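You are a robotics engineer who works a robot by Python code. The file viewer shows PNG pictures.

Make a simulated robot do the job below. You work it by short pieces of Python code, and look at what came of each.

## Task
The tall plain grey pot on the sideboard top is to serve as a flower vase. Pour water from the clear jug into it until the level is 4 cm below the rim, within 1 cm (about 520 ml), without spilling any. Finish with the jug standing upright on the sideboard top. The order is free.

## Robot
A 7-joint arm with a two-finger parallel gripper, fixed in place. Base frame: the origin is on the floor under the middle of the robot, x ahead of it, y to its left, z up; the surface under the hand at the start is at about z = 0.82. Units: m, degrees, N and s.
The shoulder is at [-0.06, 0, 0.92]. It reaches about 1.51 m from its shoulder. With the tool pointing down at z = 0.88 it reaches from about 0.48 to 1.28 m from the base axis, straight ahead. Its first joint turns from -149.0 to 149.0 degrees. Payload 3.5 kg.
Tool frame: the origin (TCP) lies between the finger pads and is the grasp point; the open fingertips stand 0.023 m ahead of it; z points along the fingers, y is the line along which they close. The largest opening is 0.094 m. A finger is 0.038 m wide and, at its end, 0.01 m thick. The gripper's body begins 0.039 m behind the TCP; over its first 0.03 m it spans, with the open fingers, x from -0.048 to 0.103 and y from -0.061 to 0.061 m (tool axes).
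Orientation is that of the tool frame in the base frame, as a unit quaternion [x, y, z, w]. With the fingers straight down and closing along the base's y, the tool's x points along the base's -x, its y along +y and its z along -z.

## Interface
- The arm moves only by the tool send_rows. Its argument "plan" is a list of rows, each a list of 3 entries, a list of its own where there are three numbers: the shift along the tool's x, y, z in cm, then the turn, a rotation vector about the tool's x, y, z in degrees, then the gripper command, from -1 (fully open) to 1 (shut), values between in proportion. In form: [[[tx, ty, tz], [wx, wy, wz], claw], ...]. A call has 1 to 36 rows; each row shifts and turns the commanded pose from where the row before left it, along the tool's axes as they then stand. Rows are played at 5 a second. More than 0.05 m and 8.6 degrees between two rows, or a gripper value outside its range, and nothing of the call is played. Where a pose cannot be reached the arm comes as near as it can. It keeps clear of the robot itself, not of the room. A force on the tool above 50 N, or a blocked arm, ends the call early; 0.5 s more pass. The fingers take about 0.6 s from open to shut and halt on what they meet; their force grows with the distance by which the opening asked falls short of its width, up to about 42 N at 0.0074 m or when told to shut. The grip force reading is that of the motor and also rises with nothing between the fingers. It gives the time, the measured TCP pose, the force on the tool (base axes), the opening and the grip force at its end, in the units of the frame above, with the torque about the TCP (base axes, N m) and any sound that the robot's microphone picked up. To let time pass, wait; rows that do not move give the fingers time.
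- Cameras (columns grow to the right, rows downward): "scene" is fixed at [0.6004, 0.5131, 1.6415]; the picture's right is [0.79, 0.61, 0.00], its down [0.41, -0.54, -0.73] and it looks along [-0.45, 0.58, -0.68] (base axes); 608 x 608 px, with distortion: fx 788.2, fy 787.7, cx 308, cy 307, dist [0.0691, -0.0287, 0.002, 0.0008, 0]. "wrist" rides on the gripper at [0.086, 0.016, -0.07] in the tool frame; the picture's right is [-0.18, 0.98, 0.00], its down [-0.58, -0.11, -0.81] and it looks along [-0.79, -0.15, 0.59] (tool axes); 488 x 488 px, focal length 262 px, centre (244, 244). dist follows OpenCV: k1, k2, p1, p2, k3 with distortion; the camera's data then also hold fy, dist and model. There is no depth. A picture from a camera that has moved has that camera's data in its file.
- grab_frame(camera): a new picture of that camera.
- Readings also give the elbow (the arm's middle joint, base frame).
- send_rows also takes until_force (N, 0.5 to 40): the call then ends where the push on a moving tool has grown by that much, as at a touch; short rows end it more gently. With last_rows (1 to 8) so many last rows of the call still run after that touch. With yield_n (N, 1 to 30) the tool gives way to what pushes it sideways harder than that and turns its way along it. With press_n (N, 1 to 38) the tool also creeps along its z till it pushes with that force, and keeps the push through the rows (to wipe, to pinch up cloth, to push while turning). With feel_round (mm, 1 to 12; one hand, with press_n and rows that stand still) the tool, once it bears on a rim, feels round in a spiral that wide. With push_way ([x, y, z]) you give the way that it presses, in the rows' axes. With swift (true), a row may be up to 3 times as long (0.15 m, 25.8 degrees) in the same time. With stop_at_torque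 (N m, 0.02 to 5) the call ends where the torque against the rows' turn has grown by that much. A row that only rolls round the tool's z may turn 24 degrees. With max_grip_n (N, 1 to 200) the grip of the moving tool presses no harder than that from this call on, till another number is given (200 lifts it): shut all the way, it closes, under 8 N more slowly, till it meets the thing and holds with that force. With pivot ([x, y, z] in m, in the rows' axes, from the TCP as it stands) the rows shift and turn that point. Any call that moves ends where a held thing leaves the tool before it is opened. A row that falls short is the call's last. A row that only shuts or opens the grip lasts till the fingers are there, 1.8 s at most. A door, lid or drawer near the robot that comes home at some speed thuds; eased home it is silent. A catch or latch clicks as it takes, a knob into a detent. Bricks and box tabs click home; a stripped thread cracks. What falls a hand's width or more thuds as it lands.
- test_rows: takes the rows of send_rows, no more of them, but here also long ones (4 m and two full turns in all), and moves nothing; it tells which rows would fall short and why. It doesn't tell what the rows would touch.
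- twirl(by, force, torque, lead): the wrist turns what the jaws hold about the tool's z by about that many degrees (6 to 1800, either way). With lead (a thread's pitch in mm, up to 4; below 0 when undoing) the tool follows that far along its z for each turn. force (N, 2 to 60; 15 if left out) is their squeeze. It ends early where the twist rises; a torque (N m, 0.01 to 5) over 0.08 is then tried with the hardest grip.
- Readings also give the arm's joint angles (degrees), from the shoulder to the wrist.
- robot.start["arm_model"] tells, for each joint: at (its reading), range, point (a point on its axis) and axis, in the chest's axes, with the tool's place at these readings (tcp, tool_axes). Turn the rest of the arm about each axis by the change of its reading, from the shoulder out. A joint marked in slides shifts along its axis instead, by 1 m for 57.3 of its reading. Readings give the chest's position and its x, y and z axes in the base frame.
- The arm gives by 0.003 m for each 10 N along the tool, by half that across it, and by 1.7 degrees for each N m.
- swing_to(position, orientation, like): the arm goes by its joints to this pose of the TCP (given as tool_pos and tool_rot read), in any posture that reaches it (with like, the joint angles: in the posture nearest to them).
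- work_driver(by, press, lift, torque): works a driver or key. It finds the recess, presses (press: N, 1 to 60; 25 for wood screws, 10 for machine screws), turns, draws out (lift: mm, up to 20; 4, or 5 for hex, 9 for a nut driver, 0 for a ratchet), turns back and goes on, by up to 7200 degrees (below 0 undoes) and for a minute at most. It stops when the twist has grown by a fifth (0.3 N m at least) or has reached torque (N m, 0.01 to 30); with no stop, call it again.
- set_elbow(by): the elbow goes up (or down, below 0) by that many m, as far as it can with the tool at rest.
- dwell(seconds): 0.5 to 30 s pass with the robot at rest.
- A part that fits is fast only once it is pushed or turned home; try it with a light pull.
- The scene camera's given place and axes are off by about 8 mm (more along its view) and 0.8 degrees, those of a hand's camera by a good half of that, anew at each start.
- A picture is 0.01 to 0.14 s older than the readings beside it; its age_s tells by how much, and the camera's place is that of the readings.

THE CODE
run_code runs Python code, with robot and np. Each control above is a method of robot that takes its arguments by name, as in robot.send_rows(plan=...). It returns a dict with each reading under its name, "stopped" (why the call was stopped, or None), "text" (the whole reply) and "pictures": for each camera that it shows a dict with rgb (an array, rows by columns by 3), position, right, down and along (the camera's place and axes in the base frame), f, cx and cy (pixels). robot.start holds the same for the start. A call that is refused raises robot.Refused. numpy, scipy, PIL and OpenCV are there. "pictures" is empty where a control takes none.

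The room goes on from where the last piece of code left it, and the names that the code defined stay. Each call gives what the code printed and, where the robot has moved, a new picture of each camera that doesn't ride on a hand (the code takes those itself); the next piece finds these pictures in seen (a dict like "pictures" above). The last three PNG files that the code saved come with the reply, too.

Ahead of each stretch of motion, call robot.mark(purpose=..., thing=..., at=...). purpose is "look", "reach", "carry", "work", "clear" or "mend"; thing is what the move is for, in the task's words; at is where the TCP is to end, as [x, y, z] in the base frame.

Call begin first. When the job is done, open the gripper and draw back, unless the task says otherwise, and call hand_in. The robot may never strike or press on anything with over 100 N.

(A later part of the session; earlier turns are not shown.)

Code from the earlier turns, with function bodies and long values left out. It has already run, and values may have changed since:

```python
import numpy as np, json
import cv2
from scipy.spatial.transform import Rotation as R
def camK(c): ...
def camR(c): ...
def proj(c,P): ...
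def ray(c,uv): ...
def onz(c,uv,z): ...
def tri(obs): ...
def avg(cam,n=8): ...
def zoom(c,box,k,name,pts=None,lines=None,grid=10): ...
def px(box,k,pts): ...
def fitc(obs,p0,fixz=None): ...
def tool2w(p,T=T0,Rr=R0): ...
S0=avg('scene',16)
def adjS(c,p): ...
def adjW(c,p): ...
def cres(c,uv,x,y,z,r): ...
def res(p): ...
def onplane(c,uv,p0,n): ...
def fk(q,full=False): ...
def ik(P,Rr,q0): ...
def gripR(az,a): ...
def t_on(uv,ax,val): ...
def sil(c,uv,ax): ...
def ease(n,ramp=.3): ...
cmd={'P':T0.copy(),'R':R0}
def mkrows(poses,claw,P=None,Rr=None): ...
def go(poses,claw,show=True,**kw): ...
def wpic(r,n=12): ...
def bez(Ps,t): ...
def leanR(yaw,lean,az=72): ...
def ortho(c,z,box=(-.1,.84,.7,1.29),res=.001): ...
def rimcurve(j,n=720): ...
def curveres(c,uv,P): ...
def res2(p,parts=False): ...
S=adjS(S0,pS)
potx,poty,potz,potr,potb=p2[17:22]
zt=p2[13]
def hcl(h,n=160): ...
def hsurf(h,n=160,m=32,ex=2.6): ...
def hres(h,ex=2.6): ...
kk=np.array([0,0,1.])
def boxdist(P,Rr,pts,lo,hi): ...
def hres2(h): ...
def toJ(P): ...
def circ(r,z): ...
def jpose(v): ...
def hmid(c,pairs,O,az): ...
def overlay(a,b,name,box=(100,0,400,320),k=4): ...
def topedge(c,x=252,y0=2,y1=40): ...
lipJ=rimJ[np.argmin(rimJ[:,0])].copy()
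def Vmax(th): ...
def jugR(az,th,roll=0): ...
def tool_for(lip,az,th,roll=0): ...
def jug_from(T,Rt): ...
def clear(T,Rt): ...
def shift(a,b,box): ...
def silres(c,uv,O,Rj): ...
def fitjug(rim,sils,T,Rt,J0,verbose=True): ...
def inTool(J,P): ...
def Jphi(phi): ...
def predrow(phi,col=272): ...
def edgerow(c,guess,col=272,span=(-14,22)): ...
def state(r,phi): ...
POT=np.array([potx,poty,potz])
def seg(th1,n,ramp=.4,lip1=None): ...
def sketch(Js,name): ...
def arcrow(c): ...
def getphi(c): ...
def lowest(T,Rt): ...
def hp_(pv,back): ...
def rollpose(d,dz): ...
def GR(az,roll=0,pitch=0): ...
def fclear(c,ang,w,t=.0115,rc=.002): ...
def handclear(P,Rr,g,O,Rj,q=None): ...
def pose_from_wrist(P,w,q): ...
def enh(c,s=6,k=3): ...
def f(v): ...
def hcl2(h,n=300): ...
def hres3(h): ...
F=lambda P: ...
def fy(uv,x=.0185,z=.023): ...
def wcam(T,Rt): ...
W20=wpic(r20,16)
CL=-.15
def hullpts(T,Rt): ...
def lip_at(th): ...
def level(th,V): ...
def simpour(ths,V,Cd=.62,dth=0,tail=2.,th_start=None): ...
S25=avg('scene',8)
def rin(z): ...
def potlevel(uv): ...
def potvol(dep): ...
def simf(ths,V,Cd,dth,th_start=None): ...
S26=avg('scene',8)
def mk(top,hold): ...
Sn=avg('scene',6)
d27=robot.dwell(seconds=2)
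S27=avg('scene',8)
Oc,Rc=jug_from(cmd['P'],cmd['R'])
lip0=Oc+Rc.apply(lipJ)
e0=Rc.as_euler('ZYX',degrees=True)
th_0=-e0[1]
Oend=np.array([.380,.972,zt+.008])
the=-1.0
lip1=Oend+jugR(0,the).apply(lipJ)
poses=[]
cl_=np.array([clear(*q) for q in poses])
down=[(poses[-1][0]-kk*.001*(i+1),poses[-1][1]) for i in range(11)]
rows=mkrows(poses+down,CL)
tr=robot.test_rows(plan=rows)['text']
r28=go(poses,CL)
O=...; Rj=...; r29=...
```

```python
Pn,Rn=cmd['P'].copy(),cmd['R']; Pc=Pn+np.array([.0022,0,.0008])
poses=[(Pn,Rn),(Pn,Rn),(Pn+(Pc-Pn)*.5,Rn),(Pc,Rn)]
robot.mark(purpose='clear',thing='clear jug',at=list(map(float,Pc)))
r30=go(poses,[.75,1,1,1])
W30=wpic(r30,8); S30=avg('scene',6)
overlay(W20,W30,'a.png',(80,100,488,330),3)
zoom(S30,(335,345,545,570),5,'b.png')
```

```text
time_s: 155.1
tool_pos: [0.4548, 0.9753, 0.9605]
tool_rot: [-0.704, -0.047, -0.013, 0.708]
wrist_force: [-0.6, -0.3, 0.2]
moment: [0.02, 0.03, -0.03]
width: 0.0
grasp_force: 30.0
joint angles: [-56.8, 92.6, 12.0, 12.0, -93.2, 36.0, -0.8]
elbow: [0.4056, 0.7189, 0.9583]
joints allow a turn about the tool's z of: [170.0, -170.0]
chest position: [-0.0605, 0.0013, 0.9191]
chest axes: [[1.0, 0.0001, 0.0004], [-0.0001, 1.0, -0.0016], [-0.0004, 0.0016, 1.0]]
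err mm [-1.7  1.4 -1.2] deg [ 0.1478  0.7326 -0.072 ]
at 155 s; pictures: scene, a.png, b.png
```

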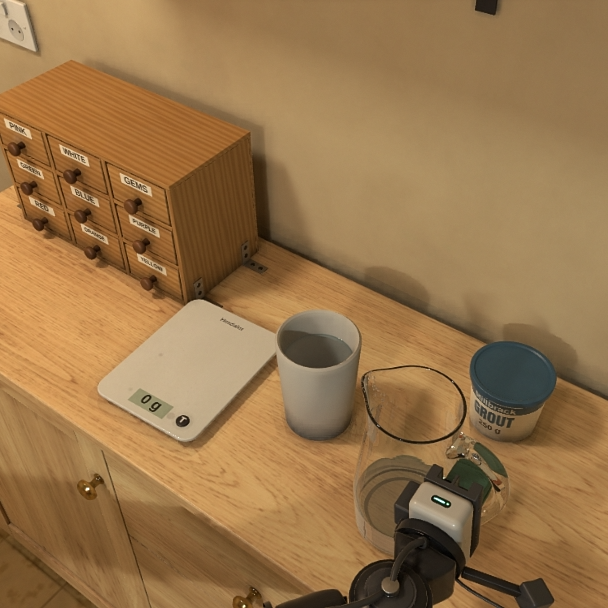

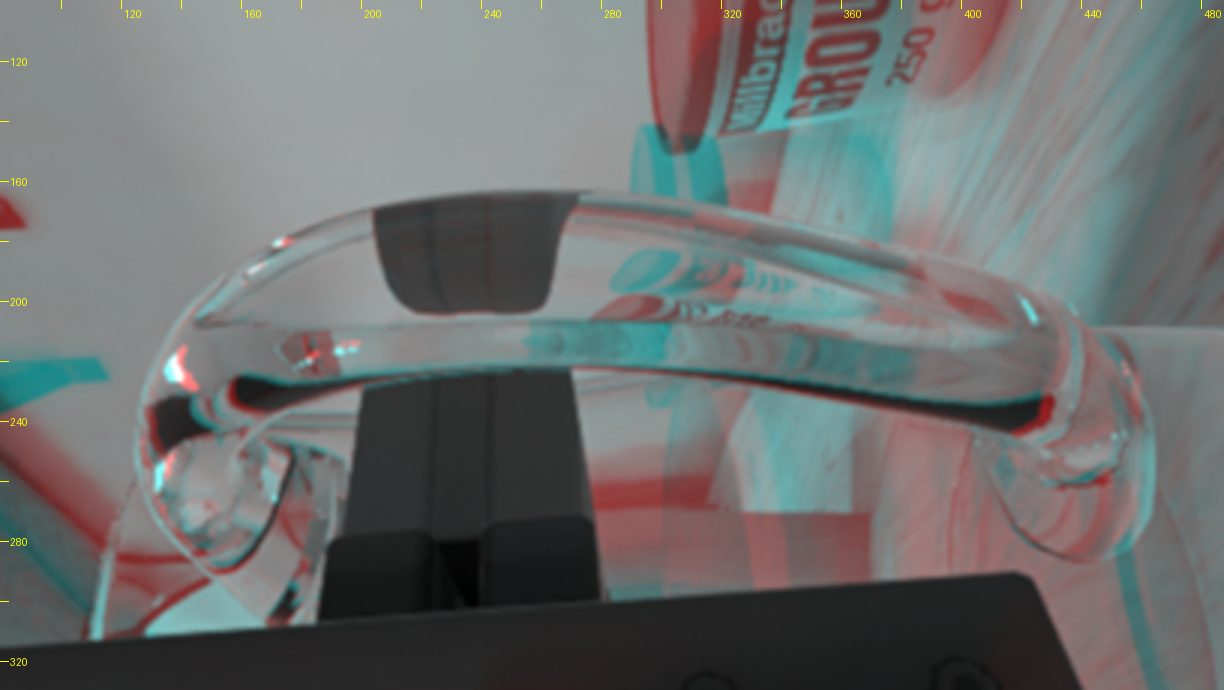

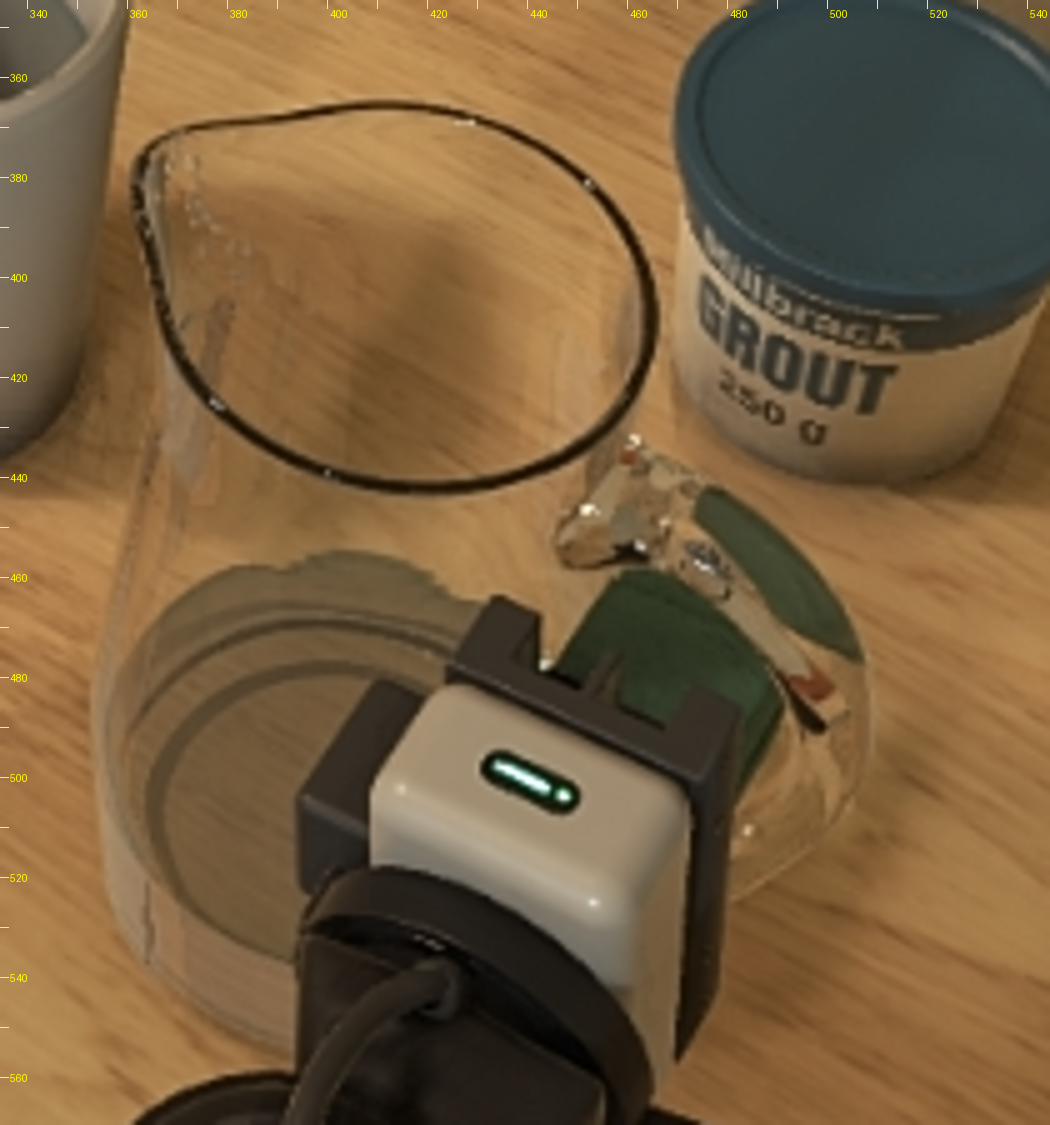

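```python
cmd['P'],cmd['R']=np.array(r30['tool_pos']),R.from_quat(r30['tool_rot']); Pn,Rn=cmd['P'].copy(),cmd['R']; zG=Rn.apply([0,0,1])
poses=[];claw=[]
for t in ease(14,.35):
    b=.125*t; e=max(0,(b-.045)/.08); poses.append((Pn-zG*b+np.array([.025,0,.04])*e**2,Rn)); claw.append(1 if b<.065 else max(-1,1-2*(b-.055)/.05))
O,Rj=jug_from(np.array(r29['tool_pos']),R.from_quat(r29['tool_rot']))
hc_=np.array([handclear(*p_,g,O,Rj)[:2] for p_,g in zip(poses,claw)]); print(np.round(hc_.T,4),np.round(claw,1))
tr=robot.test_rows(plan=mkrows(poses,claw))['text']; print(tr); assert 'every row' in tr
robot.mark(purpose='clear',thing='clear jug',at=list(map(float,poses[-1][0])))
r31=go(poses,claw)
S31=avg('scene',12); W31=wpic(r31,8)
zoom(S31,(260,295,380,450),8,'a.png')
zoom(S31,(0,200,608,608),2,'b.png',grid=20)
zoom(W31,(0,0,488,330),3,'c.png',grid=20)
```

```text
[[0.0016 0.0016 0.0016 0.0016 0.0034 0.0079 0.0157 0.025  0.0366 0.0496 0.0624 0.0721 0.0774 0.0784]
 [0.0019 0.0054 0.0125 0.0228 0.0346 0.0453 0.0572 0.0702 0.0841 0.0988 0.1122 0.1222 0.1275 0.1286]] [ 1.   1.   1.   1.   1.   1.   1.   0.2 -0.3 -0.8 -1.  -1.  -1.  -1. ]
every row is in reach
time_s: 158.2
tool_pos: [0.4872, 0.8499, 1.0005]
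tool_rot: [0.707, 0.047, 0.015, -0.706]
wrist_force: [0.6, 0.1, 1.1]
moment: [0.01, 0.02, 0.03]
width: 0.094
grasp_force: 0.1
joint angles: [-50.6, 95.4, 9.7, 9.7, -95.9, 42.4, 3.1]
elbow: [0.4341, 0.6005, 0.9948]
joints allow a turn about the tool's z of: [170.0, -170.0]
chest position: [-0.0604, 0.0011, 0.9191]
chest axes: [[1.0, 0.0, 0.0004], [0.0, 1.0, -0.0014], [-0.0004, 0.0014, 1.0]]
err mm [ 1.3645 -0.5466  0.4513] deg [-0.394  -0.1676 -0.1814]
at 158 s; pictures: scene, a.png, b.png, c.png
```

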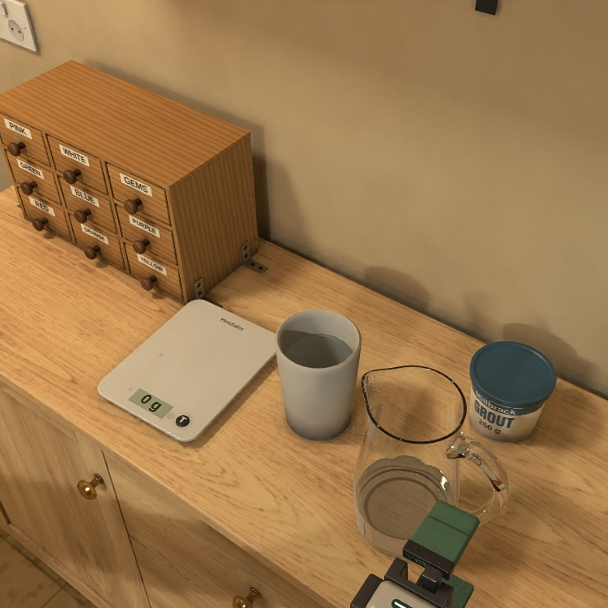

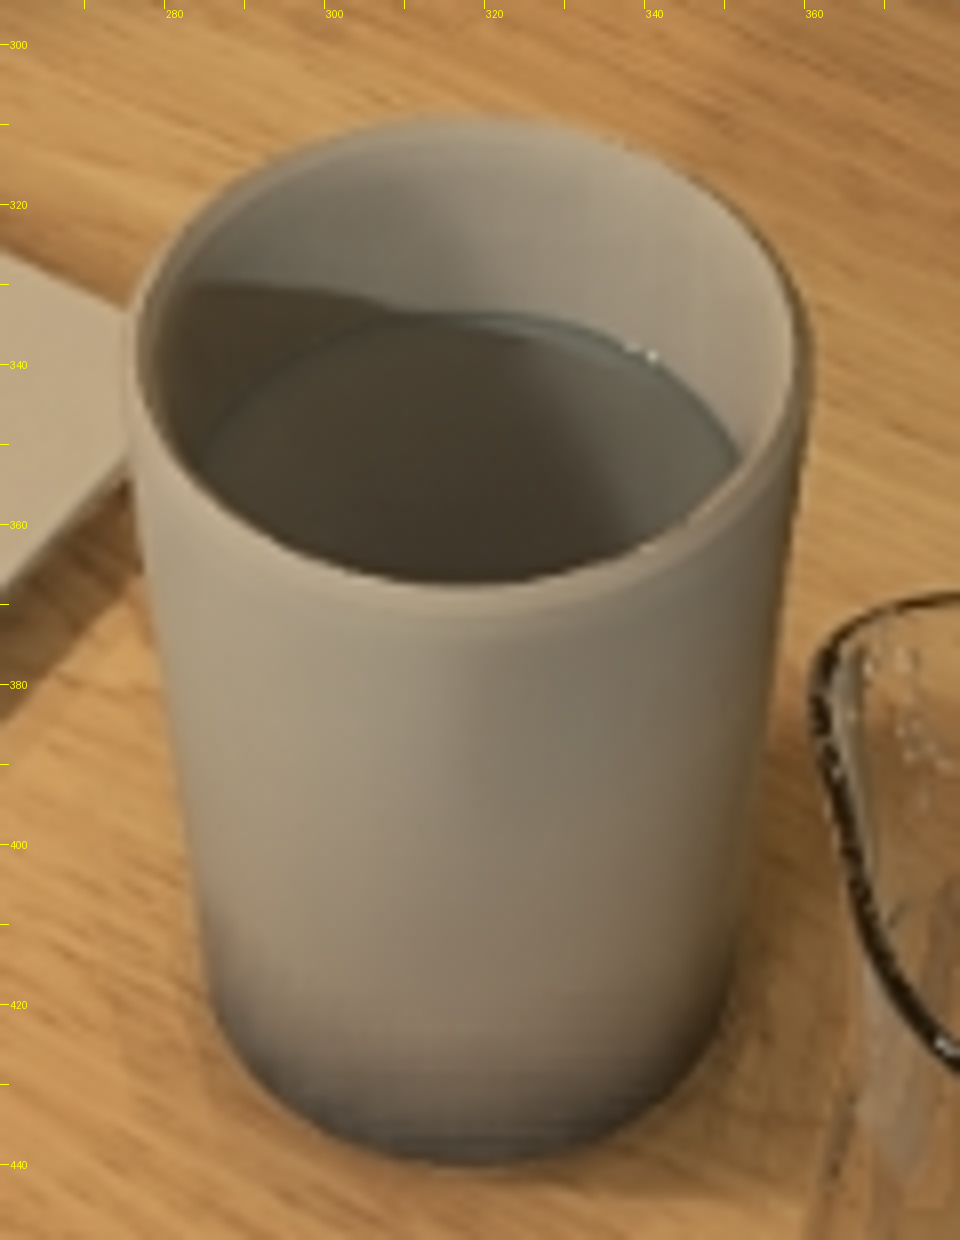

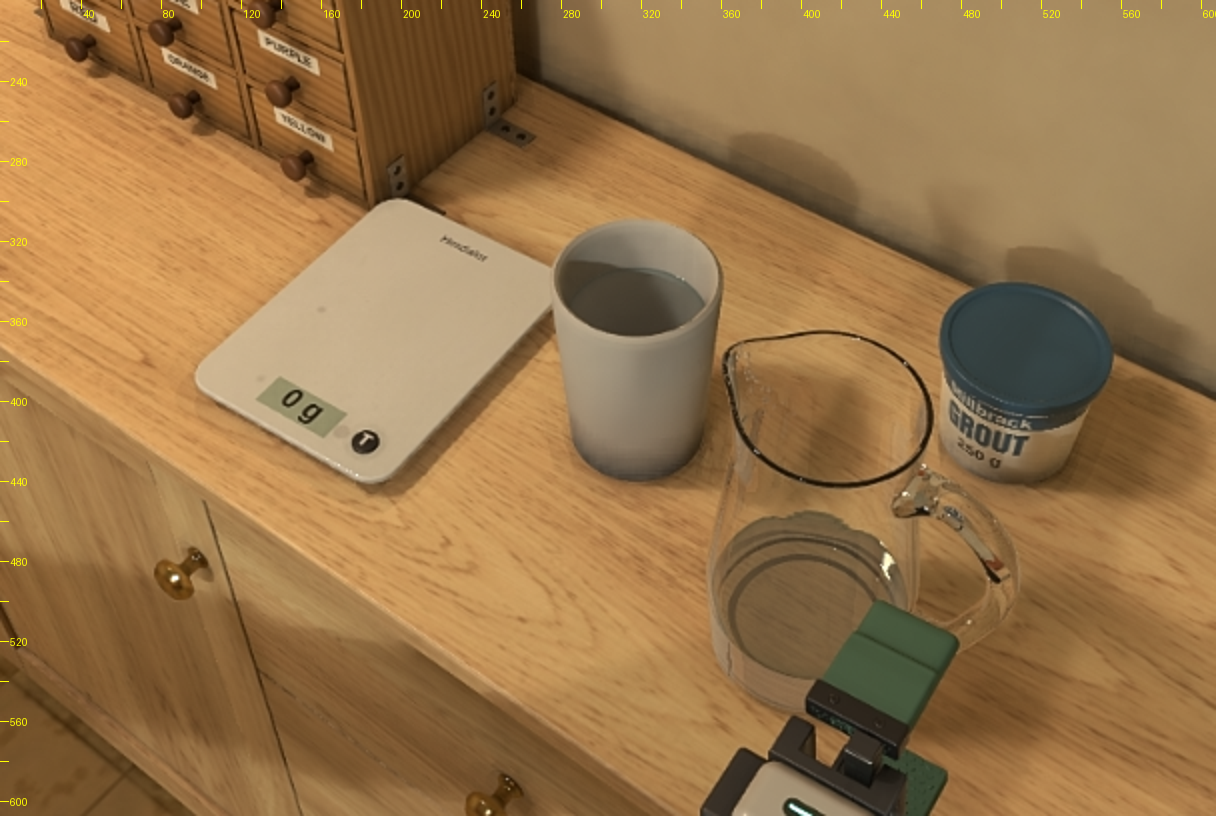

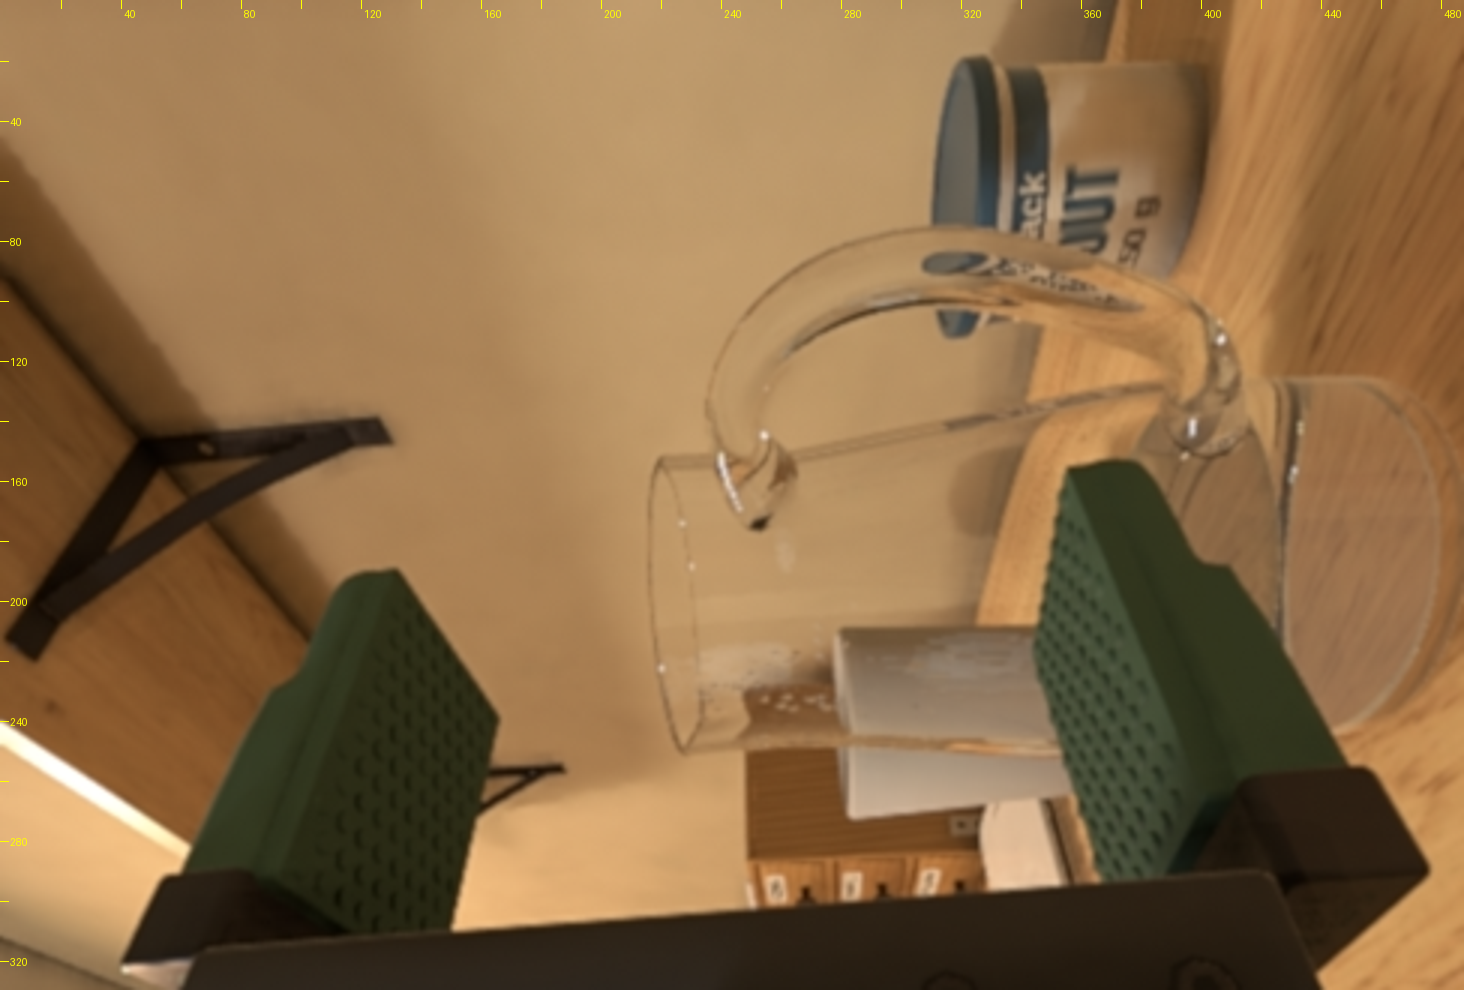

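```python
wl=px((260,295),8,[(240,393),(320,340),(400,316),(480,311),(570,322),(650,356),(700,400),(738,455)])
print('depth',potlevel(wl))
print('pot',shift(S0,S31,(274,345,356,440)),'tub',shift(S0,S31,(480,338,560,410)),'scale',shift(S0,S31,(95,360,200,445)))
g=[cv2.cvtColor(c['rgb'],cv2.COLOR_RGB2GRAY).astype(np.float32) for c in (S0,S31)]
rat=g[1]/np.maximum(g[0],1); rat=rat/cv2.GaussianBlur(rat,(0,0),20)
zoom({'rgb':np.dstack([np.clip(128+(rat-1)*600,0,255).astype(np.uint8)]*3)},(150,250,560,608),3,'a.png',grid=20)
```

```text
depth [0.0382 0.0381 0.0381 0.0384 0.038  0.0382 0.0395 0.0408]
pot (np.int64(0), np.int64(0), 0.94) tub (np.int64(0), np.int64(0), 0.98) scale (np.int64(0), np.int64(0), 0.99)
at 158 s; pictures: a.png
```

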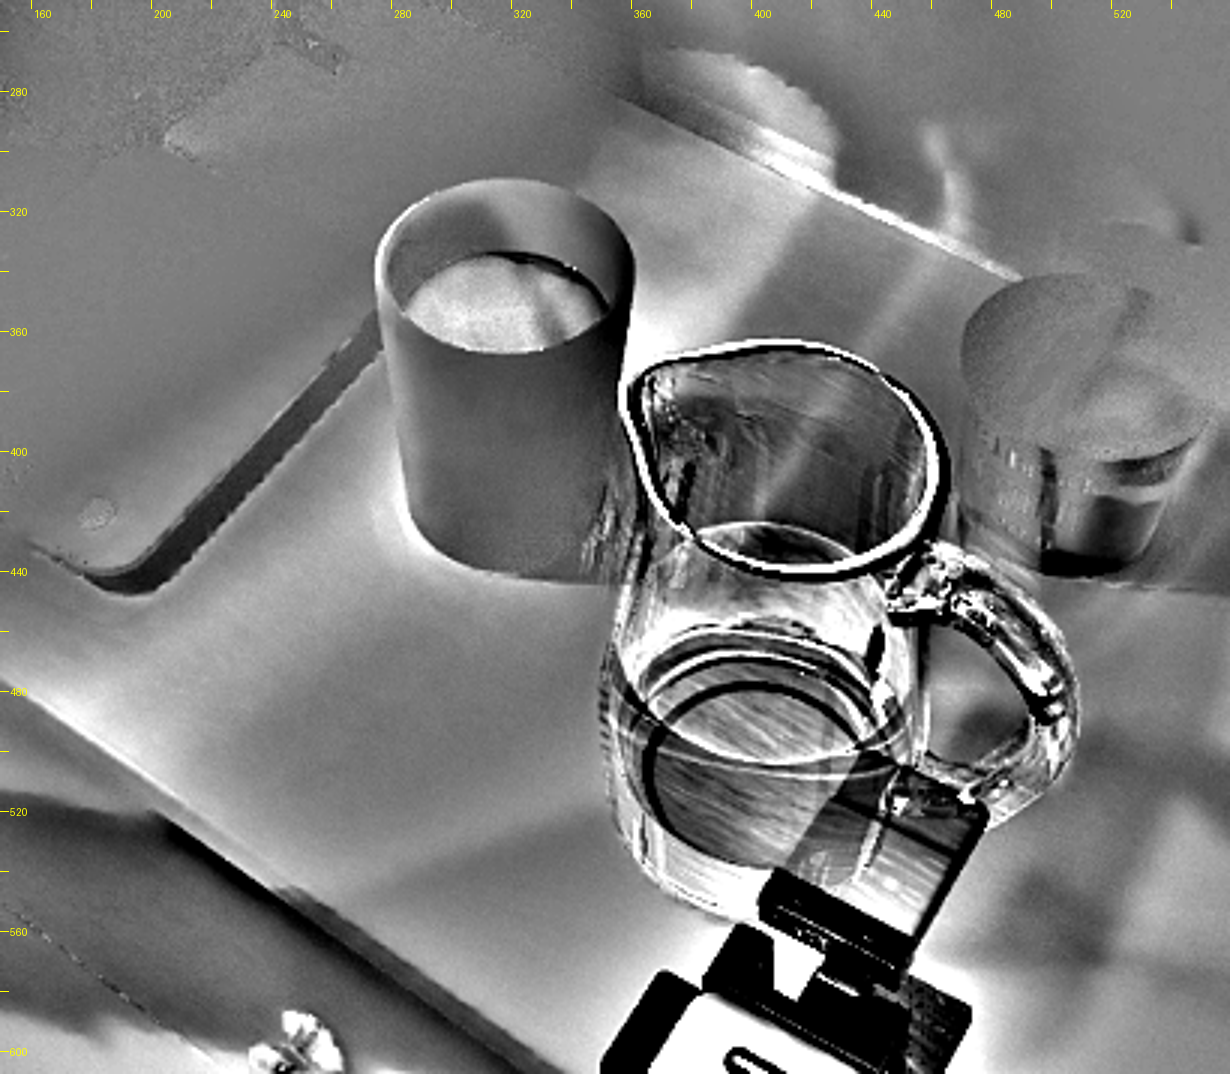

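Request:
hand_in()

```text
Handed in.
```

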